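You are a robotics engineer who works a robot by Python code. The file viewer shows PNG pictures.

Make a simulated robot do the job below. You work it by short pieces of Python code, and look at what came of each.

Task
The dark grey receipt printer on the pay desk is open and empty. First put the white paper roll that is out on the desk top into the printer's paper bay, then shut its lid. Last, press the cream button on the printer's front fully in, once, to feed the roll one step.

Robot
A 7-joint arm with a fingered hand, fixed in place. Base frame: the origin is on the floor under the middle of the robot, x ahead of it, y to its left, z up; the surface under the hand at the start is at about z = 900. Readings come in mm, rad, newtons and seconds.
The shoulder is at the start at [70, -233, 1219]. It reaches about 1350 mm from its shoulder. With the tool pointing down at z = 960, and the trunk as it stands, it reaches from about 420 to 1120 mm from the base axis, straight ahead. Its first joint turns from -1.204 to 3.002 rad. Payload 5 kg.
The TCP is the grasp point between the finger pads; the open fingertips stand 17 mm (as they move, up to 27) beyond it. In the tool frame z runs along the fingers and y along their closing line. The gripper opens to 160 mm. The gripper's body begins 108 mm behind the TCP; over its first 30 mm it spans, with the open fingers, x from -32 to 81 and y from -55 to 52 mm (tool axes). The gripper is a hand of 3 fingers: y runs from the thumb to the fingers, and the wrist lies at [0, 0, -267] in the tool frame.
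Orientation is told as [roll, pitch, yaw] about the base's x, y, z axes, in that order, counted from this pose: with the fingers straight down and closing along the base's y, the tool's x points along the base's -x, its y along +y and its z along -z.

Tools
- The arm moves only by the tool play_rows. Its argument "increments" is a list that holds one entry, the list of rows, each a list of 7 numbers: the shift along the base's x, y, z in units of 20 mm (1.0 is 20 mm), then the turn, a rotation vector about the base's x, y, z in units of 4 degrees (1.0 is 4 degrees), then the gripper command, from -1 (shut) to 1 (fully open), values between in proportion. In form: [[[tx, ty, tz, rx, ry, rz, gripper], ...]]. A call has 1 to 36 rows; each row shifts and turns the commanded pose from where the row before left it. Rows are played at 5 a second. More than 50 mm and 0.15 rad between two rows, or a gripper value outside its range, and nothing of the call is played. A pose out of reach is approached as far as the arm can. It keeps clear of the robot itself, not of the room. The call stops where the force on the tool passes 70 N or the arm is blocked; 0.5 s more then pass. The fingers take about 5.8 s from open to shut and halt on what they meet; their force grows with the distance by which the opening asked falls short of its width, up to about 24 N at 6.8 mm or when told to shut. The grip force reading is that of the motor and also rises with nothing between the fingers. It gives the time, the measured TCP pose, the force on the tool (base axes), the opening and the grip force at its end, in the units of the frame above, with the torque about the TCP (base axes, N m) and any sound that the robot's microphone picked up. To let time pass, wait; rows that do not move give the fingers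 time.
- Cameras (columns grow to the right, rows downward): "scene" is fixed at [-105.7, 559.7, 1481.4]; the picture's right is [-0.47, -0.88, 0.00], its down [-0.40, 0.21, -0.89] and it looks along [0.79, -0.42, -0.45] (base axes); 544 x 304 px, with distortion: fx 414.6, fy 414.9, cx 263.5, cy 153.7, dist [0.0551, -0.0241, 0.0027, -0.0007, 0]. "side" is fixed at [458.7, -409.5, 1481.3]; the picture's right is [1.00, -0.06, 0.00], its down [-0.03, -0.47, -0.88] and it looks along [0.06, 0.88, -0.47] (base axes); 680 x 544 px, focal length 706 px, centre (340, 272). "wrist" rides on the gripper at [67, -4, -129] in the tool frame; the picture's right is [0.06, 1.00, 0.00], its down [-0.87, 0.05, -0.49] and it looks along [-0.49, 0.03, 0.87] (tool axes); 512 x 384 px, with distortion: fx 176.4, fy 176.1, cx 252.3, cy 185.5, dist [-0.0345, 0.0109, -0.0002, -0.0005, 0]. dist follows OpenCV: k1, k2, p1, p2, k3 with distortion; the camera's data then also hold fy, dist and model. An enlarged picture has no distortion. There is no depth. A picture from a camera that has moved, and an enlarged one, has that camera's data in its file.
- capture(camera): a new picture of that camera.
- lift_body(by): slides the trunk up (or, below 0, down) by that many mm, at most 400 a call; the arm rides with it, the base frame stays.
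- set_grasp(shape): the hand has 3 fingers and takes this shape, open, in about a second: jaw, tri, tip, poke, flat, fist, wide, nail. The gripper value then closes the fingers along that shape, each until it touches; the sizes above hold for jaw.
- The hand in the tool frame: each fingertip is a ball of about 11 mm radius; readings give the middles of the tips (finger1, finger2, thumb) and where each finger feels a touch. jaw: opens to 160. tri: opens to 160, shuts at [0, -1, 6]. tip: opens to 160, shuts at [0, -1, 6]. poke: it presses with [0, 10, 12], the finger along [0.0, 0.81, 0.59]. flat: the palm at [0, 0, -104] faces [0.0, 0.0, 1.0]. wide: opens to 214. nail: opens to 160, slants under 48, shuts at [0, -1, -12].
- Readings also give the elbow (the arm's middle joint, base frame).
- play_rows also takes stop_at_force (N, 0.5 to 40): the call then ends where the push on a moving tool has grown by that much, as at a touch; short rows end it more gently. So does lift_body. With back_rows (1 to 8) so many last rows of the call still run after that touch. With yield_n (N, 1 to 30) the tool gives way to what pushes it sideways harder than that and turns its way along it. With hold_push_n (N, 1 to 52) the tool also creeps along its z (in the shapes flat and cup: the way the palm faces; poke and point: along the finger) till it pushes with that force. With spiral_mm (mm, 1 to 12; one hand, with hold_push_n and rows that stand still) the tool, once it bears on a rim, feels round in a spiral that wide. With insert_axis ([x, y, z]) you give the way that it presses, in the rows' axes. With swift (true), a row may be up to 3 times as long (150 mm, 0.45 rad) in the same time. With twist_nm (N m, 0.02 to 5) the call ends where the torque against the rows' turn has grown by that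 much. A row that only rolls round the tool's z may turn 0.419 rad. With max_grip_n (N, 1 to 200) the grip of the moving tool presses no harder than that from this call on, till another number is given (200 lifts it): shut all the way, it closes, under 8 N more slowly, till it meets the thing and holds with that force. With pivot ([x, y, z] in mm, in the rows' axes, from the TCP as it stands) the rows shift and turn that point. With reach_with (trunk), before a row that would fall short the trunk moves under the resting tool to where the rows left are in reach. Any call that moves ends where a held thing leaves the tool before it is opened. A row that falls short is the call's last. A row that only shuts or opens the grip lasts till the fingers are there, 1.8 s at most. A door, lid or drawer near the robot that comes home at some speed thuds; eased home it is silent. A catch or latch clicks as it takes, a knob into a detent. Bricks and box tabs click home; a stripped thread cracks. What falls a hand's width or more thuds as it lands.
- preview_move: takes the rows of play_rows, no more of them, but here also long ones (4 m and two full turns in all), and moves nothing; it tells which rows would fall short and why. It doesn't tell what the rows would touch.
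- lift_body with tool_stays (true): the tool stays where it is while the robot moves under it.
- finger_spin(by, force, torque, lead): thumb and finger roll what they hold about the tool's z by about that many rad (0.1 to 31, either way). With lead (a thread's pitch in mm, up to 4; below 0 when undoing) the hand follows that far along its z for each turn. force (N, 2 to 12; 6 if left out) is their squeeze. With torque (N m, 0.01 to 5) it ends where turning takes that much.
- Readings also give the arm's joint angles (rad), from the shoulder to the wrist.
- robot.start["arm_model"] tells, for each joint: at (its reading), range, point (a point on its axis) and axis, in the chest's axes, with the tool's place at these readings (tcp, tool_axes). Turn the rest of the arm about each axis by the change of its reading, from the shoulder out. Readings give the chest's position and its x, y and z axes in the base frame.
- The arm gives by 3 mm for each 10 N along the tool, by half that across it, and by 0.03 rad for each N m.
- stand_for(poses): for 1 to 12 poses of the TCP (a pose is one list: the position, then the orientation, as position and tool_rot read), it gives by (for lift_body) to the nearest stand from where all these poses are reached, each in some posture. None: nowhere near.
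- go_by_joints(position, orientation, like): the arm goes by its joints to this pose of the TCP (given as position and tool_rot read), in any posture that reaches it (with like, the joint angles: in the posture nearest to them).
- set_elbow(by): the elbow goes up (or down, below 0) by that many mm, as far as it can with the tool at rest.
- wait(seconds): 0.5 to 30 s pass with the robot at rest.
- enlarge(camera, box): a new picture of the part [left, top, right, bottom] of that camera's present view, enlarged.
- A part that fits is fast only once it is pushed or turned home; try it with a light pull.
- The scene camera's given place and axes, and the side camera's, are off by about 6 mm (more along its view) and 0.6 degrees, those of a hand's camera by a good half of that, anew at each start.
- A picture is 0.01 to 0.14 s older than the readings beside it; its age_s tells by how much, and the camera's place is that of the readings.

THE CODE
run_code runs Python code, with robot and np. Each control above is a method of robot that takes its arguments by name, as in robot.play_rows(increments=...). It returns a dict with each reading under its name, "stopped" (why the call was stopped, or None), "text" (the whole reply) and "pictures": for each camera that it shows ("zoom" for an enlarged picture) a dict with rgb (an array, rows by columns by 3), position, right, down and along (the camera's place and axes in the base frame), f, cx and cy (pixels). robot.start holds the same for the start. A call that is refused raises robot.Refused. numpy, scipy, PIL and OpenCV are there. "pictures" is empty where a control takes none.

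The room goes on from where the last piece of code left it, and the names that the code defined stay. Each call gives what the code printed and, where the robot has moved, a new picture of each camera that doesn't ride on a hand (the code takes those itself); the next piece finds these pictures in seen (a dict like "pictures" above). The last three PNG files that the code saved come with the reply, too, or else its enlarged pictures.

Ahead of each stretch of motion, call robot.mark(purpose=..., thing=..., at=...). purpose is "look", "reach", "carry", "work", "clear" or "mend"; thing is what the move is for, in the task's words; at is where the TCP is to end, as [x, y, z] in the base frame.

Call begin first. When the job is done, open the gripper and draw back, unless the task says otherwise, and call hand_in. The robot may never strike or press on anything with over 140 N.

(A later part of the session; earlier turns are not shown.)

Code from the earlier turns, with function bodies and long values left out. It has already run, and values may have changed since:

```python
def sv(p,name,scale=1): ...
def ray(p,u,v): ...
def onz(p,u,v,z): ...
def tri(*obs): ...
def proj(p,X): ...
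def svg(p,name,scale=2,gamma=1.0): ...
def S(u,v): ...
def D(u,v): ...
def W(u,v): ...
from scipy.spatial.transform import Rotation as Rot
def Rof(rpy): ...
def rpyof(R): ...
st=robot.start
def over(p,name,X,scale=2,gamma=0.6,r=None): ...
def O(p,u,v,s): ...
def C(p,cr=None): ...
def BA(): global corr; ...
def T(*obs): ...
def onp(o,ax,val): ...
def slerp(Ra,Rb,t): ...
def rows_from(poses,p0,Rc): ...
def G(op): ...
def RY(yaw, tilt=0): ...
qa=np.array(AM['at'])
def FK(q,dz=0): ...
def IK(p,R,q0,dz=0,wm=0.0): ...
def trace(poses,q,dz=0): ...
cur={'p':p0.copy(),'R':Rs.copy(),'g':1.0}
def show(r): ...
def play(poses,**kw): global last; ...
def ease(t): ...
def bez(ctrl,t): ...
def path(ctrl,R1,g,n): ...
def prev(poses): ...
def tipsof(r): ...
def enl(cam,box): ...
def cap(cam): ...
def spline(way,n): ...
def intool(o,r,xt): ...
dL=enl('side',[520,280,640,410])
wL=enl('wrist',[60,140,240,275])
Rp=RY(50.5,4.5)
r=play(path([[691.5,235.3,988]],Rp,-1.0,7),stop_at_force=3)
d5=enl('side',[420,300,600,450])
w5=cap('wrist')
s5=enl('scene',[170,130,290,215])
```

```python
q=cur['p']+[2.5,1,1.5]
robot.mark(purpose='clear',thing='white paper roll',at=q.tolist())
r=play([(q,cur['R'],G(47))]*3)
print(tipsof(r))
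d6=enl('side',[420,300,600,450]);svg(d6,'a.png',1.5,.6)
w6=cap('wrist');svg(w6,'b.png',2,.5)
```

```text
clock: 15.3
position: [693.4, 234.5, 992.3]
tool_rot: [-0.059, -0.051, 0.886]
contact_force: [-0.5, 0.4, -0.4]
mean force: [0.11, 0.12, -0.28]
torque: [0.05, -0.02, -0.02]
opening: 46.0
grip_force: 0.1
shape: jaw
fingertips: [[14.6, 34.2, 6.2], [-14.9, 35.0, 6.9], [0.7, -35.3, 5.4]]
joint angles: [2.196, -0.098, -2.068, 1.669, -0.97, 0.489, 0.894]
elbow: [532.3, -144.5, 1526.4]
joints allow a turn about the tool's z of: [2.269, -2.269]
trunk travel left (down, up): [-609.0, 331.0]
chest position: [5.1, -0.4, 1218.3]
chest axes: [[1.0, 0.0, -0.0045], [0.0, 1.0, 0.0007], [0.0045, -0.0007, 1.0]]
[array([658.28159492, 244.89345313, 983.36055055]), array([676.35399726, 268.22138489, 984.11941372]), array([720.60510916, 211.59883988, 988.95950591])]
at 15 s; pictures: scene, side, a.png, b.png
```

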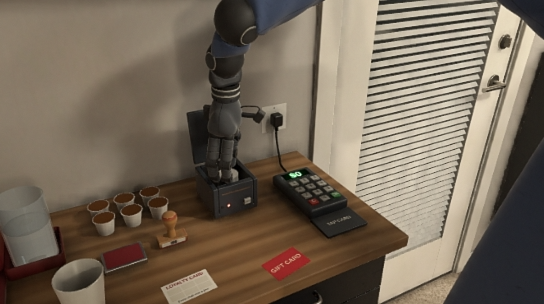

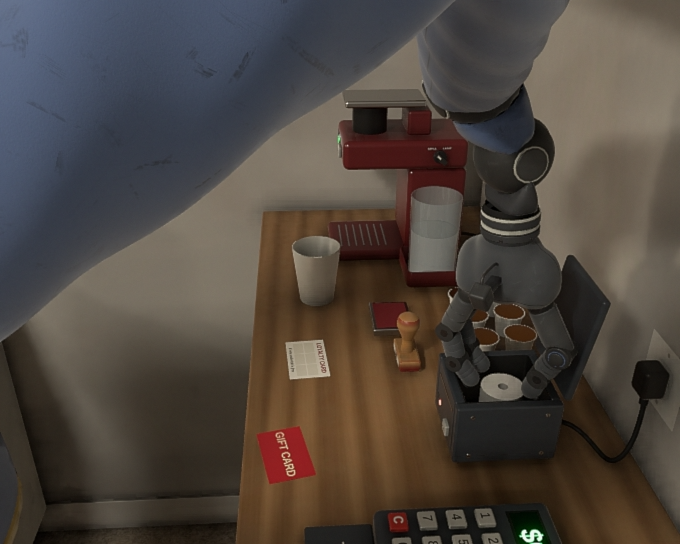

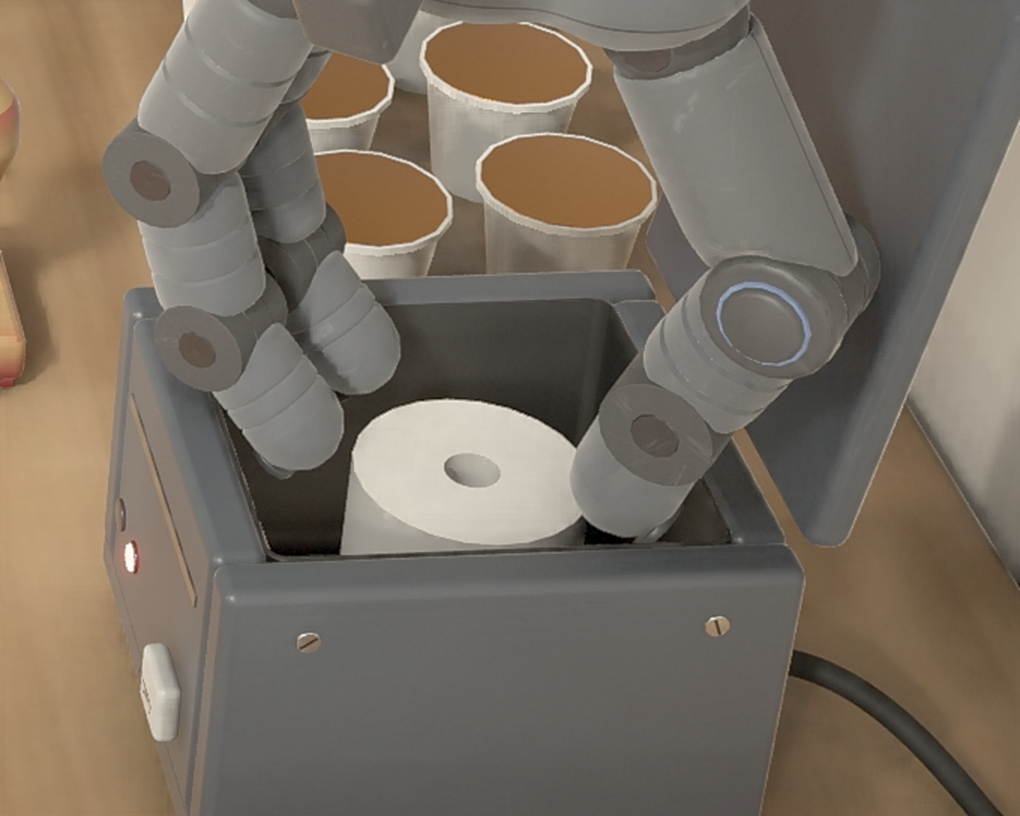

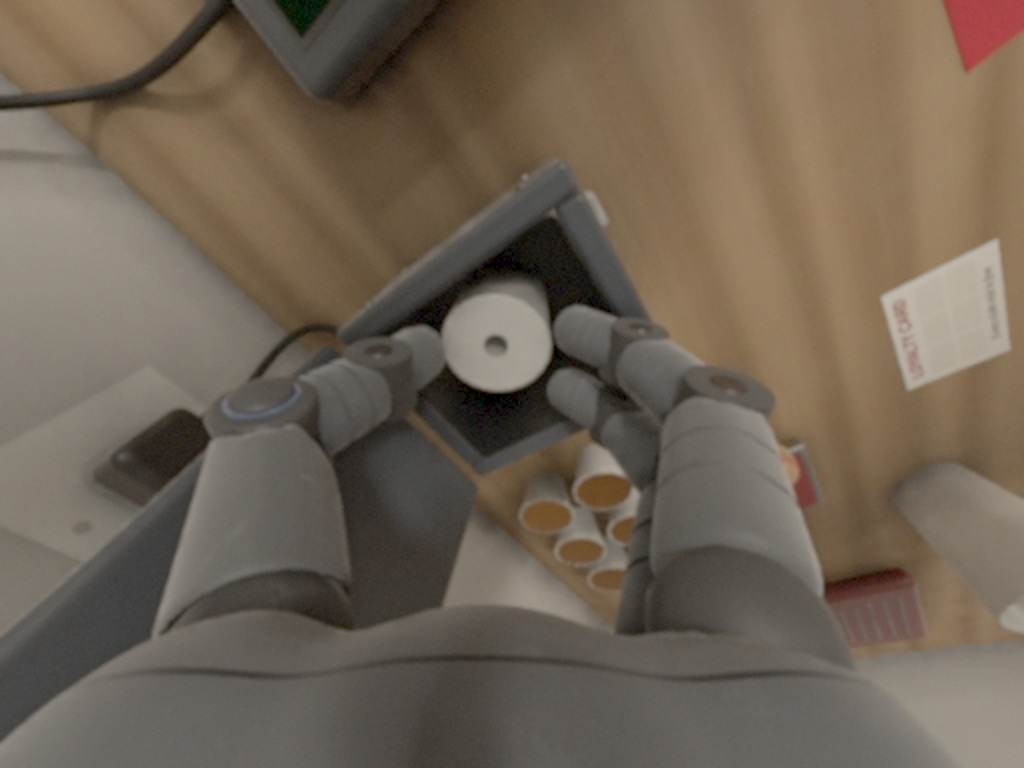

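```python
print('roll top',T(O(d6,472,470,1.5),O(w6,495,346,2)))
H=np.array([752,239.5,991.])
def lidpose(th,tau,rc=104):
    t=np.radians(th);R=RY(90,tau)
    return H+rc*np.array([-np.cos(t),0,np.sin(t)])-5.5*R[:,2],R
pL,RL=lidpose(99.4,15)
n=20
pp=spline([[690,235.5,1015],[688,238,1065],[703,239.5,1115],[735,239.5,1140],[762,239.5,1137],[770.5,239.5,1118],pL],n)
poses=[]
for i,p in enumerate(pp):
    t=np.clip((i+1-4)/10,0,1)
    poses.append((p,slerp(cur['R'],RL,ease(t)),G(47) if i<3 else G(28)))
def liddist(X,th=99.4):
    t=np.radians(th);e=np.array([-np.cos(t),np.sin(t)]);d=(X-H)[[0,2]];s=np.clip(d@e,0,122);return np.linalg.norm(d-s*e)-5
for p,R,g in poses:
    print(p.round(),[round(liddist(p+R@np.array(t))-rr) for t,rr in (([0,-26,5],12),([0,-35,5],12),([0,-44,-17],14),([-12,-66,-54],13),([0,25,6],11))],'wall',round(847-(p+R@[0,-66,-54])[0]-14))
prev(poses)
```

```text
roll top (array([697.2, 235.5, 974.3]), [1.5, 1.5])
[693. 233. 994.] [22, 15, 11, -3, 62] wall 94
[692. 234. 999.] [23, 16, 13, -2, 63] wall 94
[ 691.  235. 1006.] [25, 18, 15, 1, 64] wall 95
[ 690.  236. 1016.] [28, 21, 17, 3, 67] wall 96
[ 689.  236. 1028.] [30, 23, 20, 6, 70] wall 96
[ 689.  237. 1042.] [32, 25, 22, 8, 73] wall 96
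[ 688.  238. 1058.] [34, 27, 23, 11, 77] wall 95
[ 689.  238. 1074.] [35, 28, 24, 19, 80] wall 93
[ 693.  239. 1091.] [33, 25, 22, 32, 79] wall 88
[ 699.  239. 1108.] [29, 21, 21, 47, 76] wall 81
[ 708.  240. 1122.] [23, 15, 26, 61, 70] wall 73
[ 721.  240. 1135.] [18, 14, 33, 74, 58] wall 61
[ 736.  240. 1140.] [15, 16, 37, 81, 44] wall 46
[ 753.  240. 1139.] [13, 19, 40, 84, 28] wall 30
[ 764.  240. 1135.] [15, 22, 41, 84, 17] wall 19
[ 770.  240. 1123.] [11, 20, 35, 76, 8] wall 13
[ 770.  240. 1113.] [8, 17, 28, 68, 6] wall 13
[ 770.  240. 1106.] [7, 16, 23, 61, 6] wall 14
[ 768.  240. 1101.] [7, 15, 19, 56, 6] wall 15
[ 768.  240. 1099.] [6, 15, 18, 55, 7] wall 16
every row is in reach
fingertips at the last pose, as now bent (base frame): [[736.0, 226.0, 1084.0], [735.0, 256.0, 1083.0], [803.0, 241.0, 1103.0]]
at 15 s; pictures: scene, side
```

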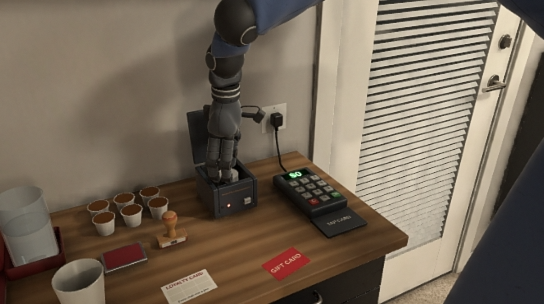

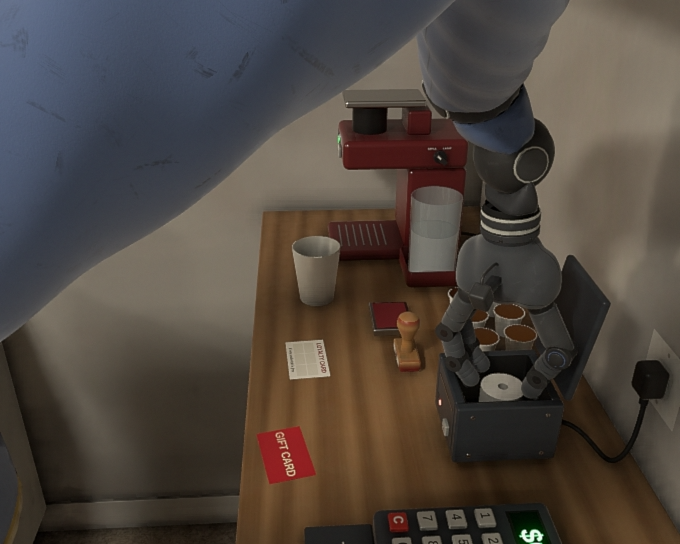

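```python
robot.mark(purpose='reach',thing='printer lid',at=pL.tolist())
r=play(poses)
print(tipsof(r))
d7=enl('side',[440,200,680,430]);svg(d7,'a.png',1.5,.6)
w7=cap('wrist');svg(w7,'b.png',2,.5)
```

```text
clock: 19.6
position: [767.6, 240.9, 1098.3]
tool_rot: [-0.262, -0.002, 1.568]
contact_force: [0.1, 0.4, 0.5]
torque: [-0.01, 0.0, 0.0]
opening: 28.0
grip_force: 0.1
shape: jaw
fingertips: [[15.2, 23.3, 7.5], [-14.5, 25.4, 6.4], [0.4, -26.6, 5.3]]
joint angles: [2.384, -0.15, -2.173, 1.58, -0.873, 0.536, 0.187]
elbow: [463.7, -116.5, 1604.8]
joints allow a turn about the tool's z of: [2.967, -1.222]
the forearm leant on something, up to 14 N
trunk travel left (down, up): [-609.0, 331.0]
chest position: [4.6, -0.1, 1219.2]
chest axes: [[1.0, 0.0, -0.0044], [0.0, 1.0, 0.0006], [0.0044, -0.0006, 1.0]]
[array([ 746.99538524,  225.78414655, 1084.99057382]), array([ 744.76519276,  255.48940256, 1085.5685071 ]), array([ 794.66377901,  240.42077864, 1100.06980579])]
at 20 s; pictures: scene, side, a.png, b.png
```

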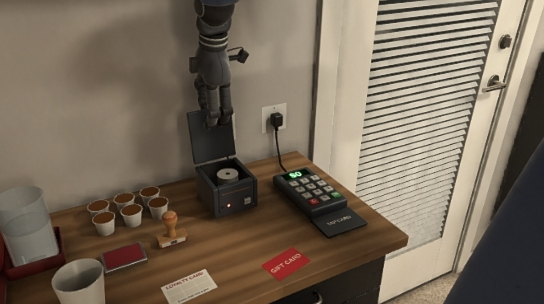

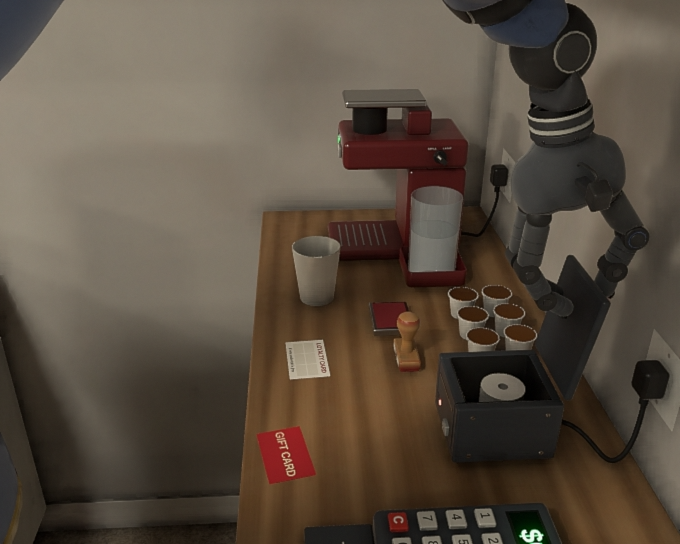

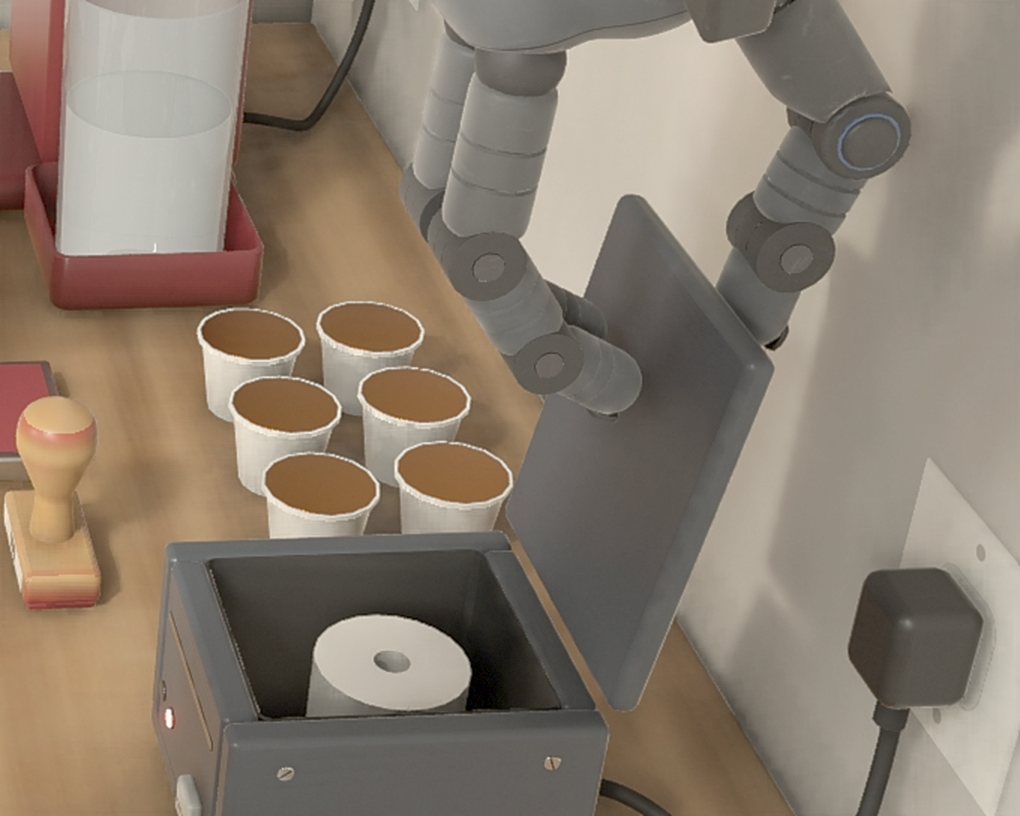

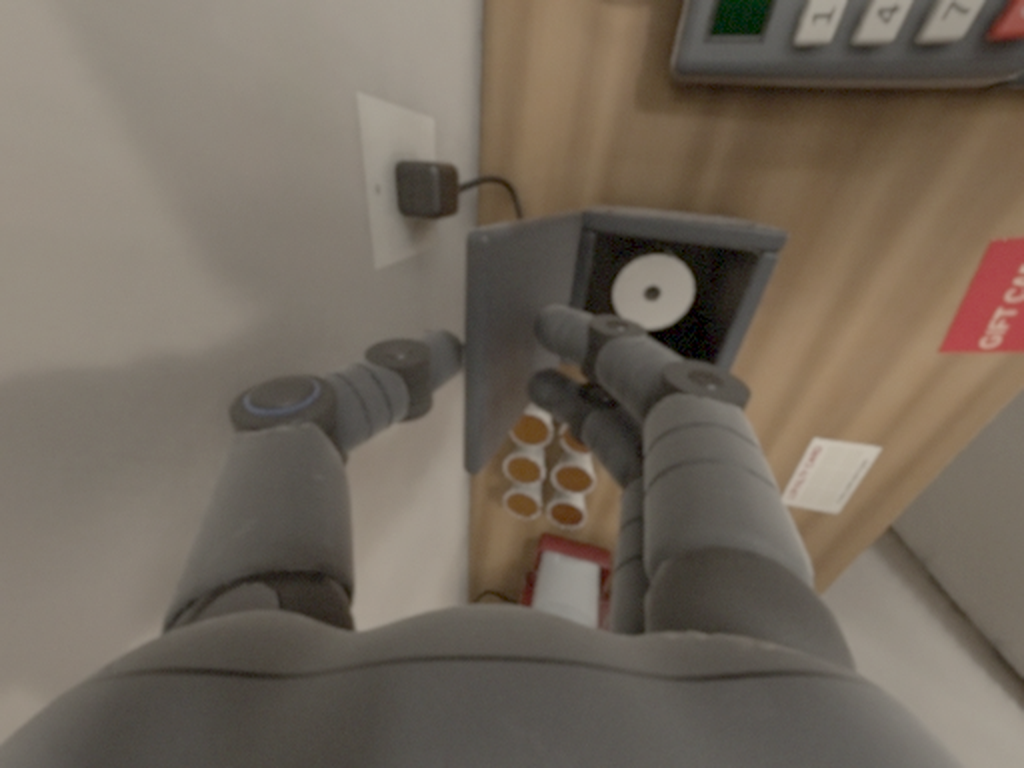

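```python
qn=np.array(r['joint angles'])
print(FK(qn)[0],FK(qn)[2].round())
print('start',FK(qa)[2].round())
print('bay',FK(np.array([2.196, -0.098, -2.068, 1.669, -0.97, 0.489, 0.894]))[2].round())
print({k:r[k] for k in r if k not in st})
s8=cap('scene');svg(s8,'a.png',2,.6)
d8=cap('side');svg(d8,'b.png',1.5,.6)
```

```text
[ 763.25576911  240.33809379 1101.83881342] [[  71. -146. 1219.]
 [  71. -234. 1219.]
 [ 186. -209. 1340.]
 [ 465. -120. 1604.]
 [ 627.  231. 1425.]
 [ 694.  240. 1359.]
 [ 708.  240. 1306.]]
start [[  71. -146. 1219.]
 [  71. -234. 1219.]
 [ 184. -182. 1332.]
 [ 442.  -23. 1586.]
 [ 493.  399. 1581.]
 [ 561.  401. 1516.]
 [ 562.  401. 1461.]]
bay [[  71. -146. 1219.]
 [  71. -234. 1219.]
 [ 207. -218. 1317.]
 [ 532. -146. 1529.]
 [ 618.  226. 1341.]
 [ 668.  235. 1261.]
 [ 672.  235. 1207.]]
{"joints allow a turn about the tool's z of": [2.967, -1.222], 'the forearm leant on something, up to 14 N': ''}
at 20 s; pictures: a.png, b.png
```

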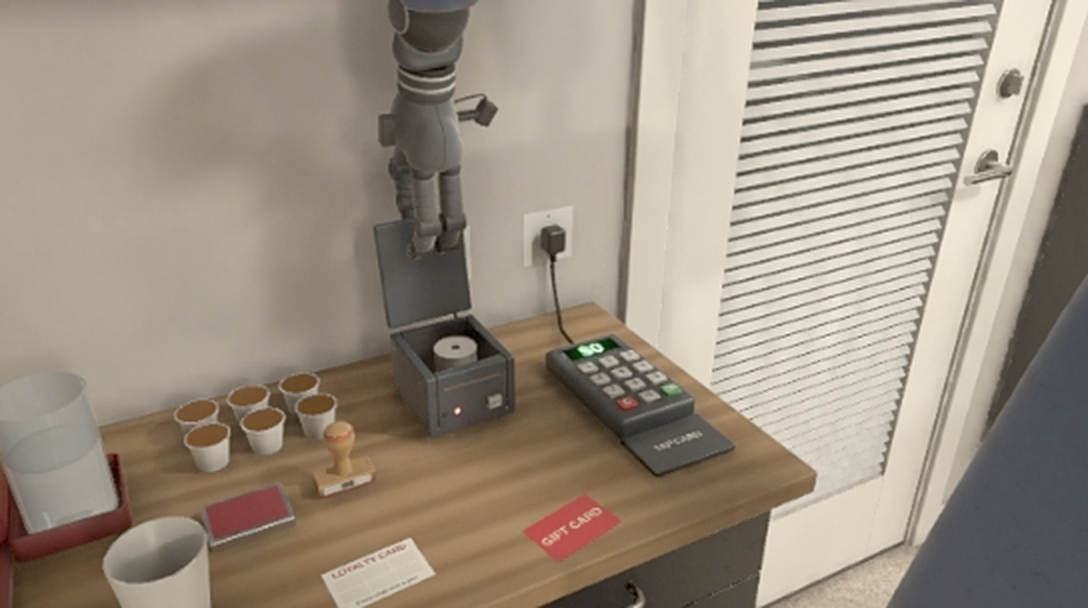

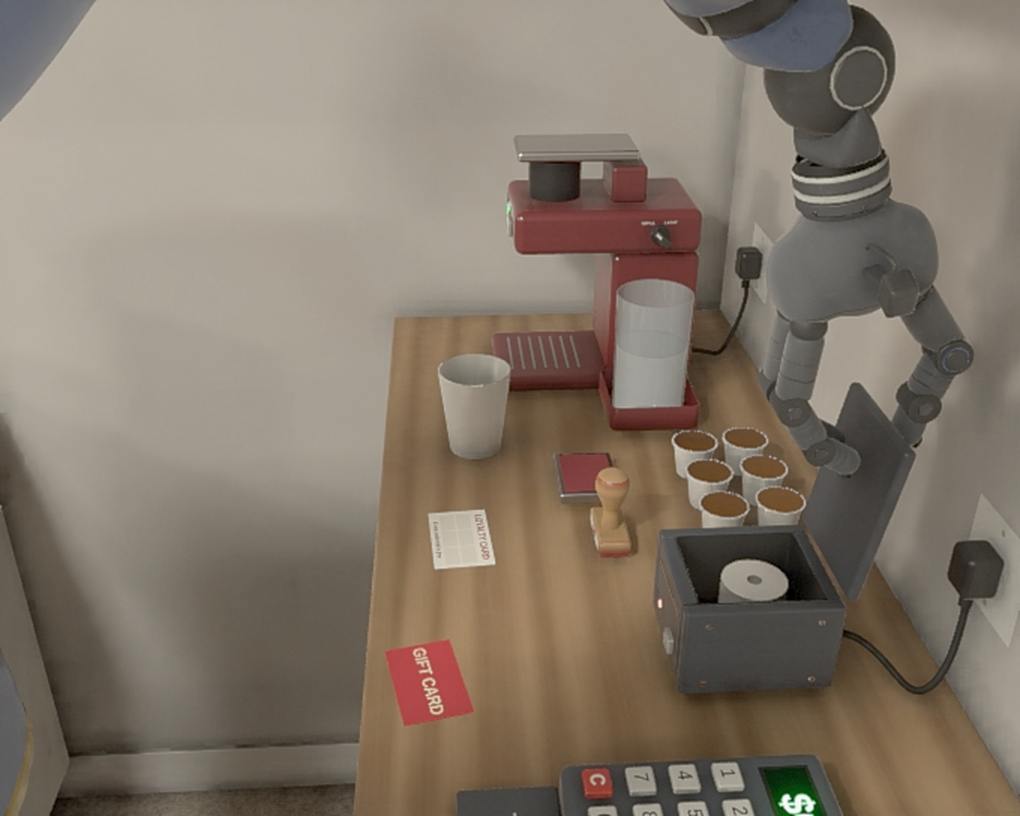

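```python
n=20;poses=[]
for i in range(1,n+1):
    t=i/n;s=.5*t+.5*ease(t)
    p,R=lidpose(99.4+(16-99.4)*s,15+30*s);poses.append((p,R,G(28)))
prev(poses)
robot.mark(purpose='work',thing='printer lid',at=poses[-1][0].tolist())
r=play(poses,stop_at_force=15)
print(tipsof(r))
d9=enl('side',[380,260,620,470]);svg(d9,'a.png',1.5,.6)
w9=cap('wrist');svg(w9,'b.png',2,.5)
```

```text
every row is in reach
fingertips at the last pose, as now bent (base frame): [[636.0, 226.0, 1001.0], [635.0, 256.0, 1001.0], [670.0, 241.0, 1038.0]]
clock: 26.3
position: [648.9, 241.4, 1022.7]
tool_rot: [-0.787, 0.0, 1.574]
contact_force: [1.6, -0.7, 1.2]
torque: [0.04, 0.0, -0.01]
opening: 27.4
grip_force: 0.1
shape: jaw
fingertips: [[15.2, 23.3, 7.5], [-14.5, 25.4, 6.4], [0.4, -26.6, 5.3]]
touch: [-, -, [0.4, -16.5, 10.0]]
joint angles: [2.351, -0.271, -2.007, 2.039, -1.182, -0.199, 0.702]
elbow: [459.8, -50.1, 1582.7]
joints allow a turn about the tool's z of: [2.269, -0.349]
trunk travel left (down, up): [-609.0, 331.0]
chest position: [4.2, -1.4, 1219.4]
chest axes: [[1.0, 0.0, -0.0036], [0.0, 1.0, 0.0002], [0.0036, -0.0002, 1.0]]
[array([ 637.8113663 ,  226.16439752, 1000.90324291]), array([ 635.45462285,  255.85699967, 1000.19251249]), array([ 671.43371737,  241.07218886, 1037.79748726])]
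at 26 s; pictures: scene, side, a.png, b.png
```

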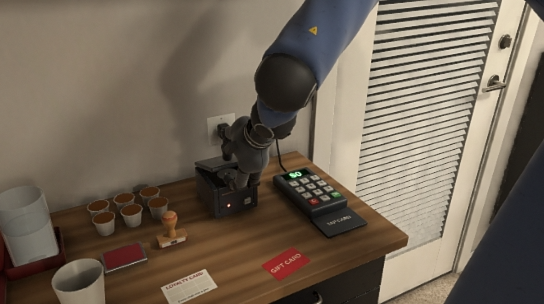

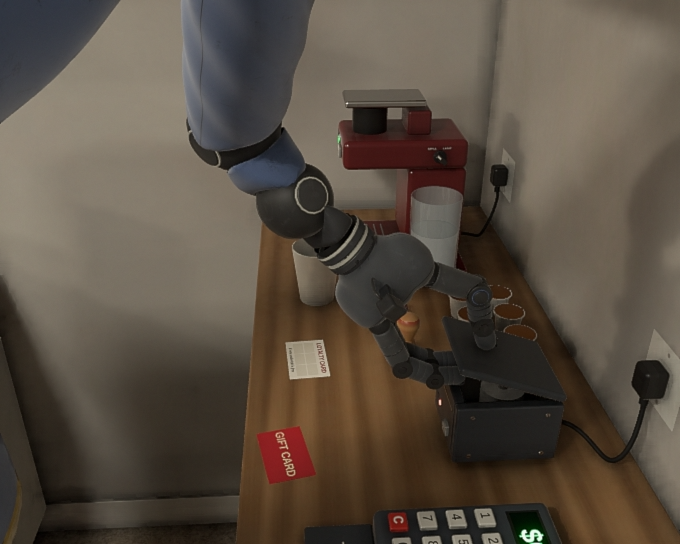

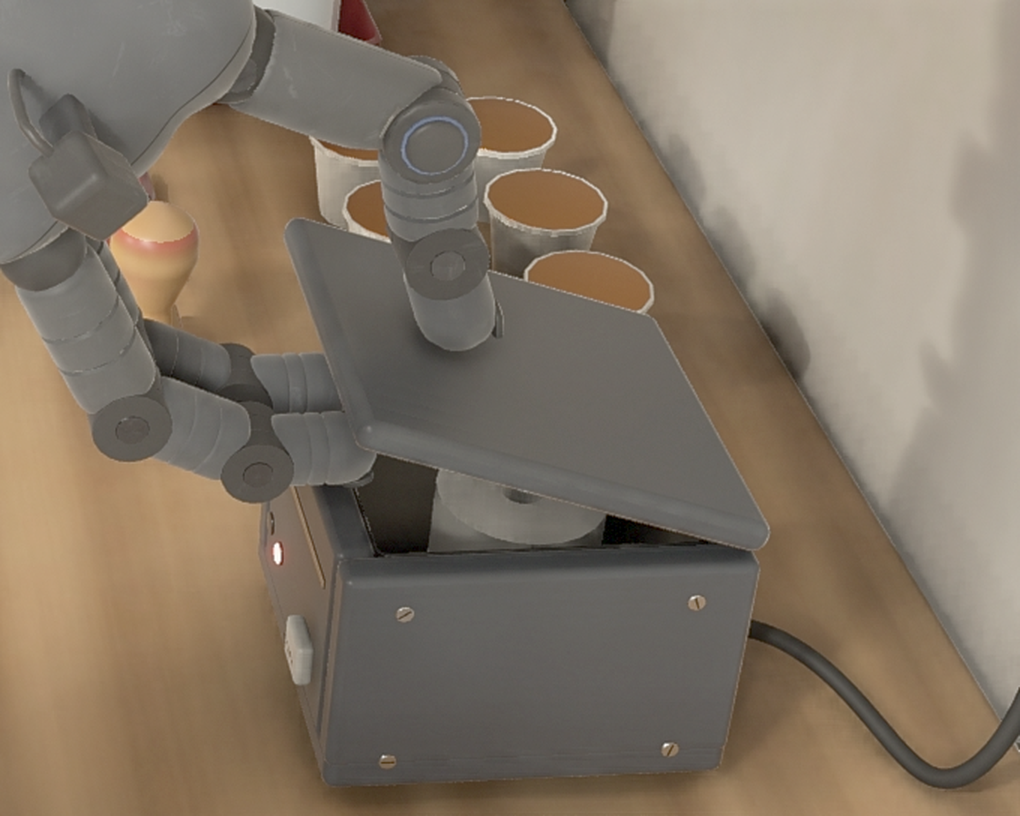

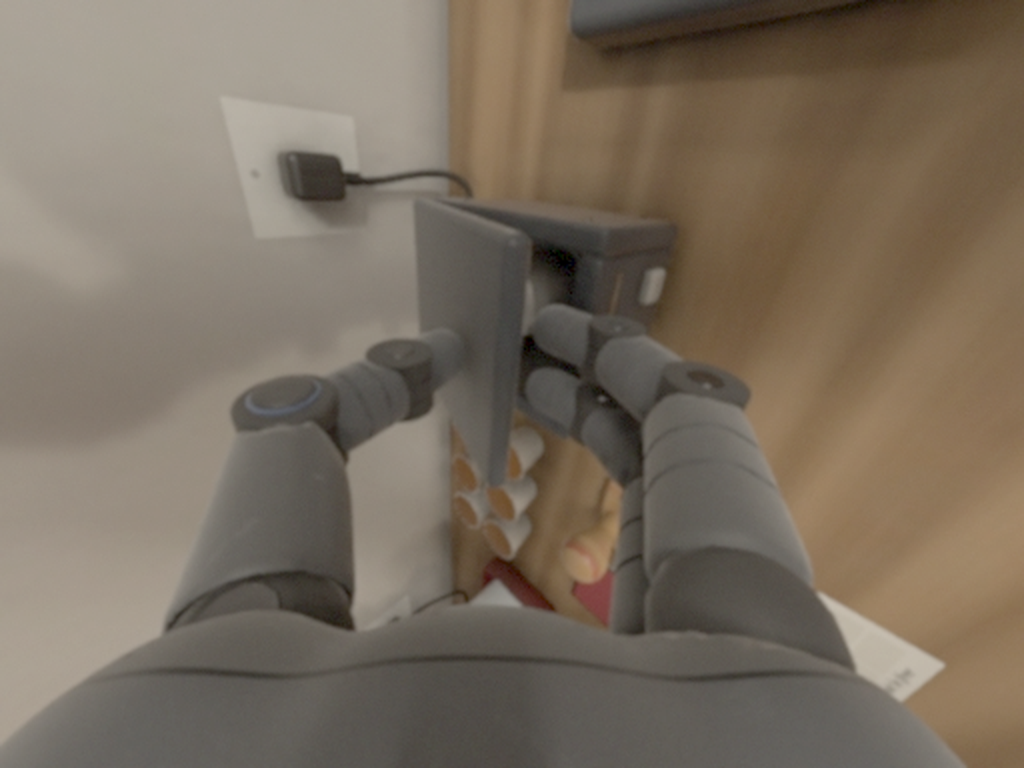

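```python
y=cur['p'][1]
pp=spline([[636,y,1022],[626,y,1016],[623,y,1004],[623,y,984]],12)
robot.mark(purpose='work',thing='printer lid',at=[623,float(y),990])
r=play([(p,cur['R'],G(28)) for p in pp],stop_at_force=8)
print(tipsof(r))
d9=enl('side',[410,320,590,470]);svg(d9,'a.png',1.5,.6)
w9=cap('wrist');svg(w9,'b.png',2,.5)
```

```text
clock: 29.5
position: [621.9, 242.0, 992.9]
tool_rot: [-0.789, -0.002, 1.573]
contact_force: [-2.8, -1.4, 6.2]
torque: [0.01, -0.1, -0.02]
opening: 26.5
grip_force: 0.1
shape: jaw
fingertips: [[15.2, 23.3, 7.5], [-14.5, 25.4, 6.4], [0.4, -24.9, 4.7]]
touch: [-, -, [-0.1, -17.5, 12.6]]
joint angles: [2.278, -0.3, -1.974, 2.072, -1.271, -0.25, 0.778]
elbow: [479.5, -34.5, 1551.1]
joints allow a turn about the tool's z of: [2.269, -0.175]
trunk travel left (down, up): [-609.0, 331.0]
chest position: [3.8, -0.6, 1217.7]
chest axes: [[1.0, 0.0, -0.0029], [0.0, 1.0, 0.0005], [0.0029, -0.0005, 1.0]]
heard: thud
stopped in row 11: the force on the tool changed by as much as was asked; the commanded pose now lies on the row's line, as far along as the tool got
[array([610.83965567, 226.81925812, 971.0506554 ]), array([608.51402895, 256.51557641, 970.39480459]), array([ 642.77967208,  241.61729412, 1007.25802319])]
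at 29 s; pictures: scene, side, a.png, b.png
```

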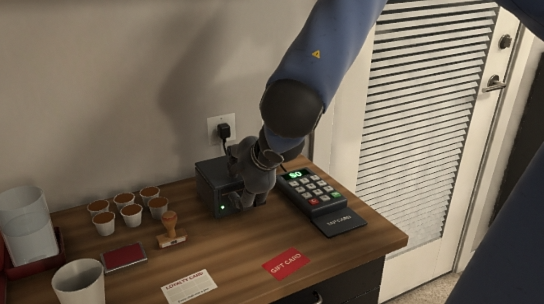

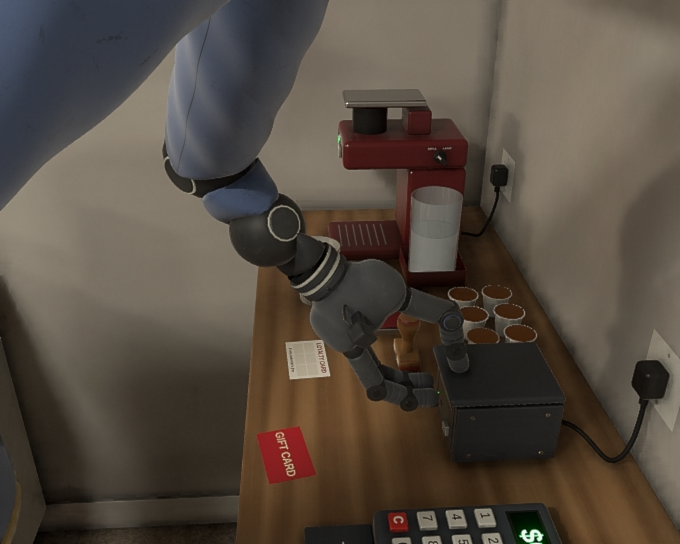

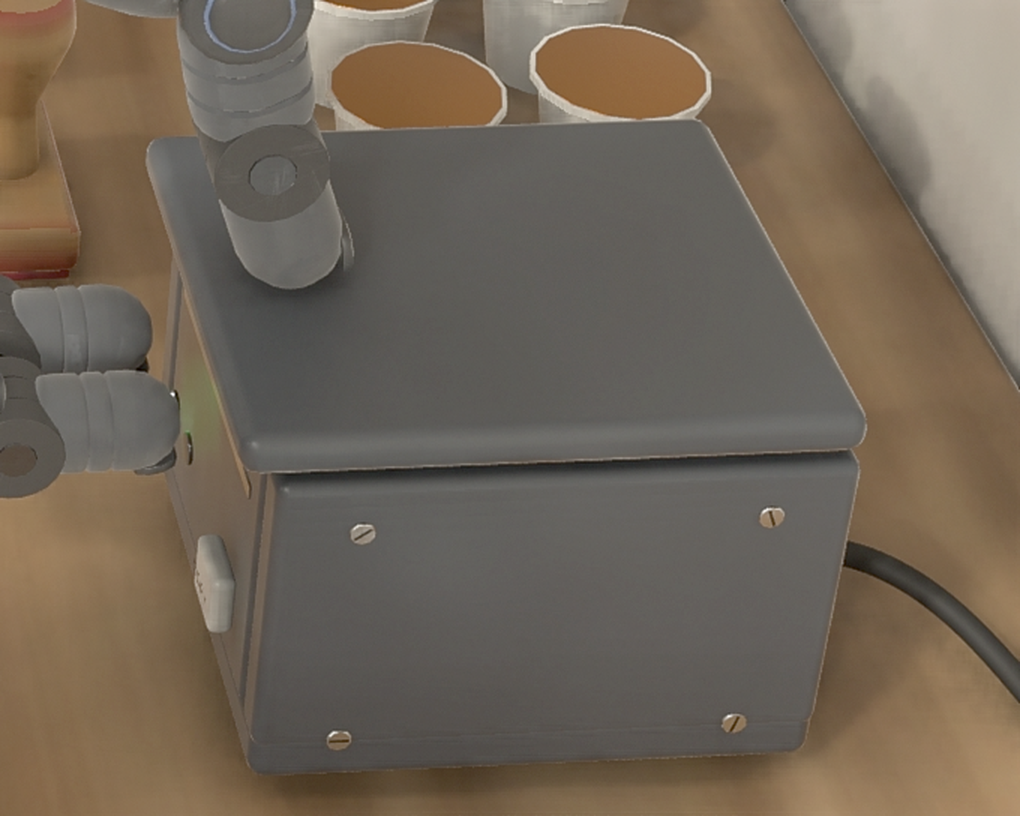

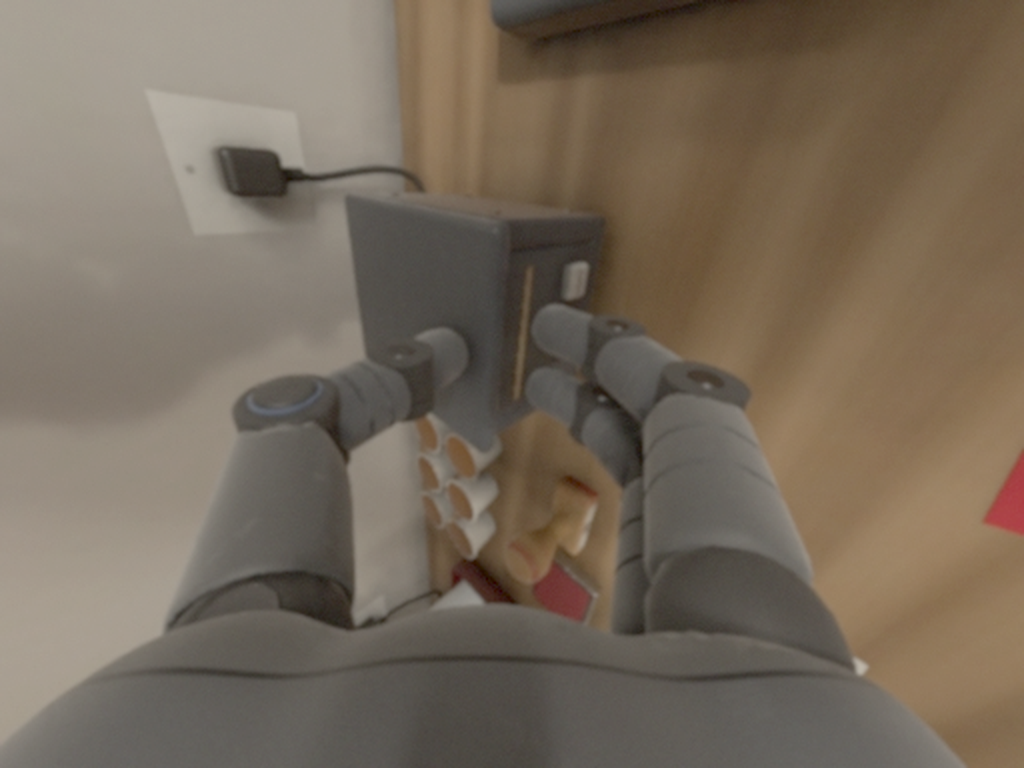

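```python
Rb=Rot.from_euler('z',14,degrees=True).as_matrix()@RY(90,45)
btn=np.array([623.5,213.2,935.8])
pb=btn+[-10.5-10,0,0]-Rb@np.array([15,60.5,6])-[0,1,0]
print(pb)
n=14;pp=path([cur['p']+[-2,0,14],pb+[-14,0,2],pb],Rb,0,n)
pa=cur['p'].copy()
poses=[]
for i in range(n):
    t=(i+1)/n
    p=bez([pa,pa+[-1,0,10],pb+[-10,0,1],pb],t);o=28+72*t
    poses.append((p,slerp(cur['R'],Rb,ease(t)),G(o)))
    R=poses[-1][1];print((p+R@[15,o/2+10.5,6]).round(),(p+R@[-15,o/2+10.5,6]).round(),(p+R@[0,-o/2-12,5]).round())
prev(poses+[(pb+[20,0,0],Rb,G(100))])
```

```text
[636.76376805 236.0774573  982.82260095]
[607. 227. 971.] [607. 257. 971.] [ 645.  242. 1011.]
[605. 226. 970.] [605. 256. 970.] [ 647.  242. 1014.]
[604. 226. 969.] [603. 256. 969.] [ 649.  242. 1016.]
[603. 225. 967.] [602. 255. 967.] [ 652.  242. 1018.]
[602. 224. 964.] [600. 254. 964.] [ 654.  242. 1019.]
[602. 222. 961.] [599. 252. 961.] [ 657.  243. 1019.]
[601. 221. 958.] [598. 251. 958.] [ 660.  243. 1020.]
[601. 220. 954.] [597. 249. 954.] [ 662.  244. 1020.]
[601. 218. 951.] [596. 248. 951.] [ 665.  244. 1020.]
[602. 216. 947.] [596. 246. 947.] [ 669.  245. 1020.]
[602. 215. 944.] [595. 244. 944.] [ 672.  246. 1020.]
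[602. 214. 941.] [595. 243. 941.] [ 675.  246. 1021.]
[603. 213. 938.] [595. 242. 938.] [ 679.  247. 1022.]
[603. 212. 936.] [596. 241. 936.] [ 683.  248. 1023.]
every row is in reach
fingertips at the last pose, as now bent (base frame): [[650.0, 218.0, 959.0], [641.0, 247.0, 959.0], [678.0, 240.0, 995.0]]
at 29 s; pictures: scene, side
```

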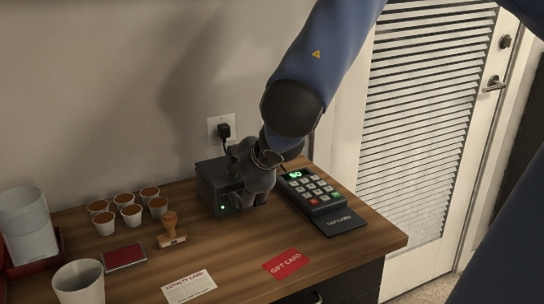

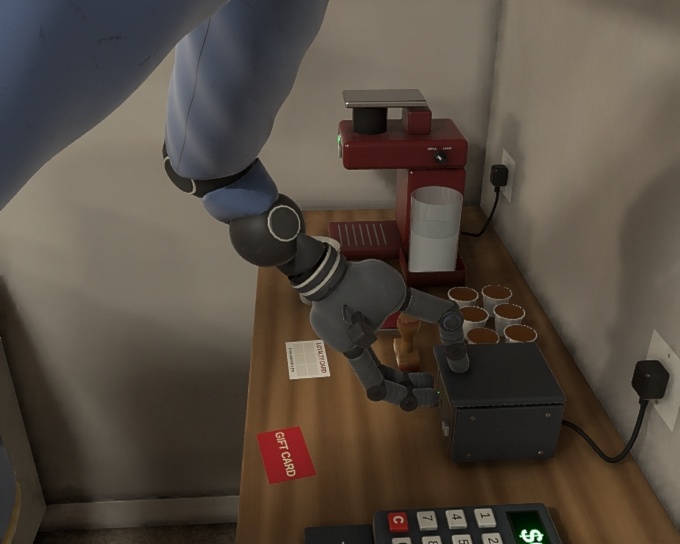

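```python
robot.mark(purpose='reach',thing='cream button',at=pb.tolist())
r=play([(p,R,G(100)) for p,R,g in poses],max_grip_n=200)
print(tipsof(r))
d10=enl('side',[390,375,490,465]);over(C(d10),'a.png',[tipsof(r)[0]],1.5,r=10.5)
w10=enl('wrist',[250,120,370,210]);svg(w10,'b.png',2,.5)
s10=enl('scene',[180,150,290,230]);svg(s10,'c.png',2,.6)
```

```text
clock: 32.6
position: [638.2, 234.4, 981.8]
tool_rot: [-0.779, 0.002, 1.815]
contact_force: [-0.3, 0.7, -0.1]
torque: [-0.01, 0.01, -0.01]
opening: 97.8
grip_force: 0.0
shape: jaw
fingertips: [[14.4, 61.0, 6.0], [-14.7, 60.1, 7.3], [0.3, -61.8, 5.0]]
joint angles: [2.231, -0.176, -2.014, 2.136, -1.126, -0.421, 0.49]
elbow: [512.5, -102.5, 1540.3]
joints allow a turn about the tool's z of: [2.443, -2.094]
trunk travel left (down, up): [-609.0, 331.0]
chest position: [4.6, -2.0, 1217.9]
chest axes: [[1.0, 0.0, -0.0039], [0.0, 1.0, 0.0006], [0.0039, -0.0006, 1.0]]
[array([603.67412723, 210.85954146, 934.70253806]), array([598.1460698 , 239.4712067 , 934.35154862]), array([ 684.33495573,  245.66874388, 1021.6611499 ])]
a.png 387 496 82.3
at 33 s; pictures: scene, side, a.png, b.png, c.png
```

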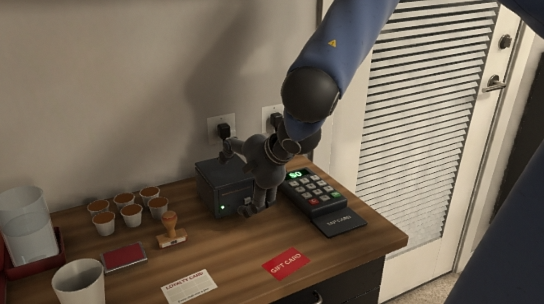

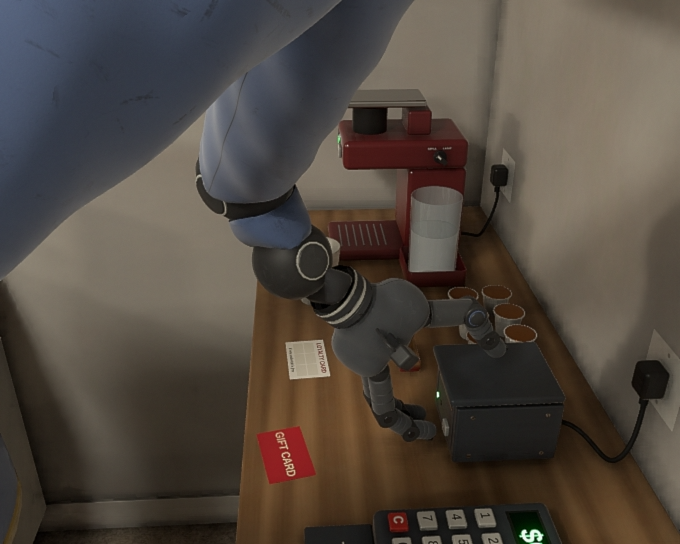

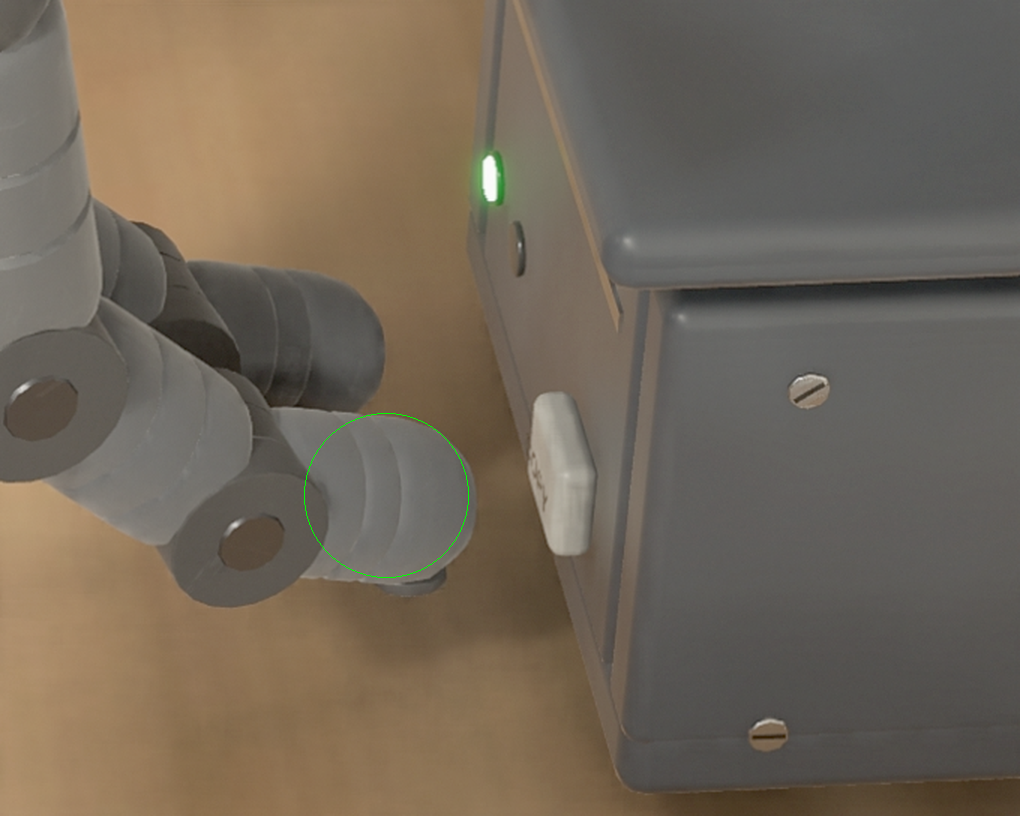

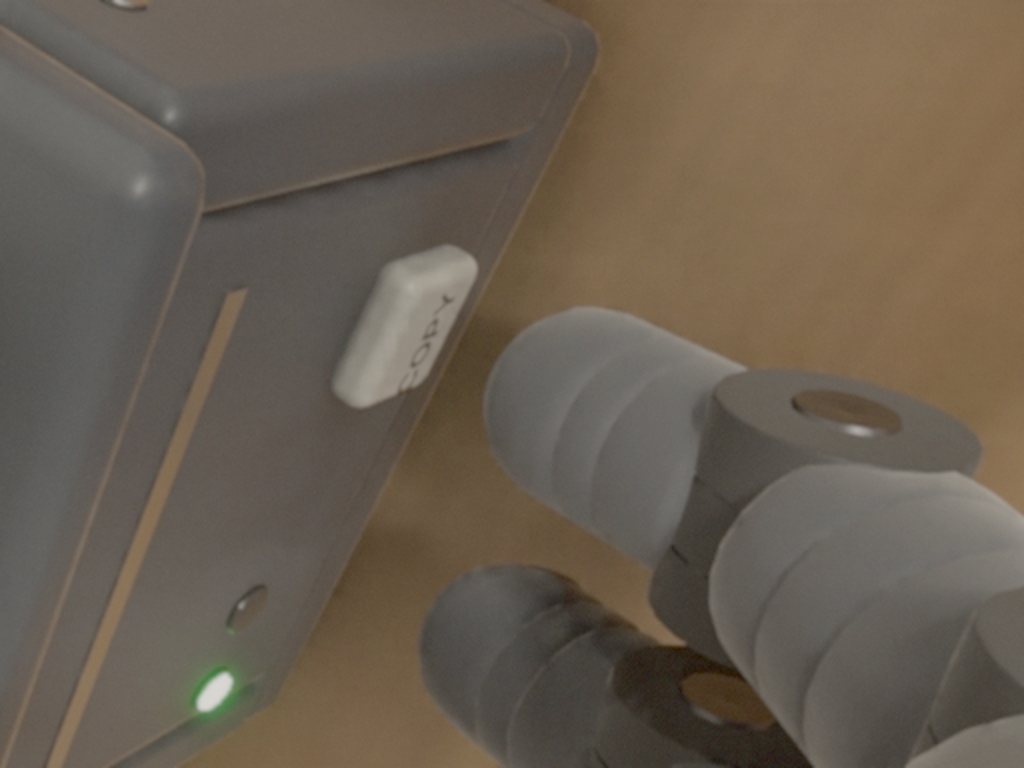

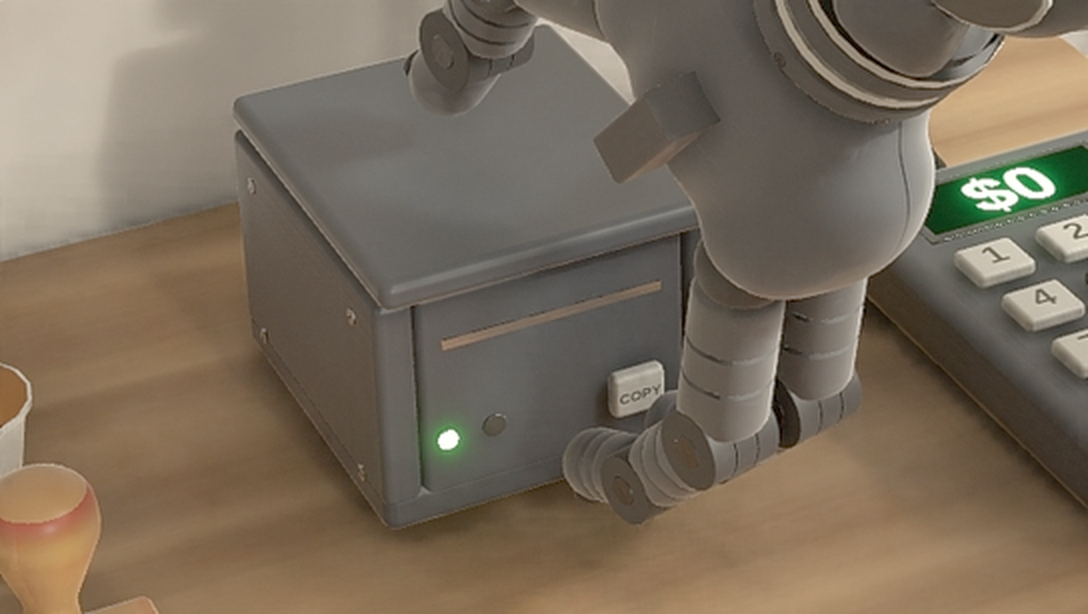

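```python
pa=cur['p'].copy()
xs=[3.5,7,9.5,11,12.5,14,15.5,17,18.5,20]
poses=[(pa+[x,2.3*min(1,x/7),1.0*min(1,x/7)],Rb,G(100)) for x in xs]
robot.mark(purpose='work',thing='cream button',at=(pa+[16,2.3,1]).tolist())
r=play(poses,stop_at_force=12)
print(tipsof(r))
d11=enl('side',[390,375,490,465]);svg(d11,'a.png',1.5,.6)
w11=enl('wrist',[250,120,370,210]);svg(w11,'b.png',2,.5)
s11=enl('scene',[180,150,290,230]);svg(s11,'c.png',2,.6)
```

```text
clock: 35.1
position: [655.8, 237.6, 982.7]
tool_rot: [-0.772, 0.001, 1.809]
contact_force: [-4.8, 1.0, 1.5]
torque: [0.0, 0.28, -0.17]
opening: 101.0
grip_force: 0.0
shape: jaw
fingertips: [[14.8, 62.7, 5.3], [-14.7, 60.1, 7.3], [0.3, -61.8, 5.0]]
touch: [[16.5, 57.3, 11.7], -, -]
joint angles: [2.222, -0.159, -2.026, 2.105, -1.098, -0.41, 0.442]
elbow: [515.4, -111.7, 1539.7]
joints allow a turn about the tool's z of: [2.618, -2.094]
trunk travel left (down, up): [-609.0, 331.0]
chest position: [4.0, -0.2, 1217.8]
chest axes: [[1.0, 0.0001, -0.0034], [-0.0001, 1.0, 0.0006], [0.0034, -0.0006, 1.0]]
heard: click
[array([619.23904222, 213.44354747, 935.17966575]), array([615.44429872, 242.87969222, 935.53081277]), array([ 702.28123437,  248.61823627, 1022.22750082])]
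at 35 s; pictures: scene, side, a.png, b.png, c.png
```

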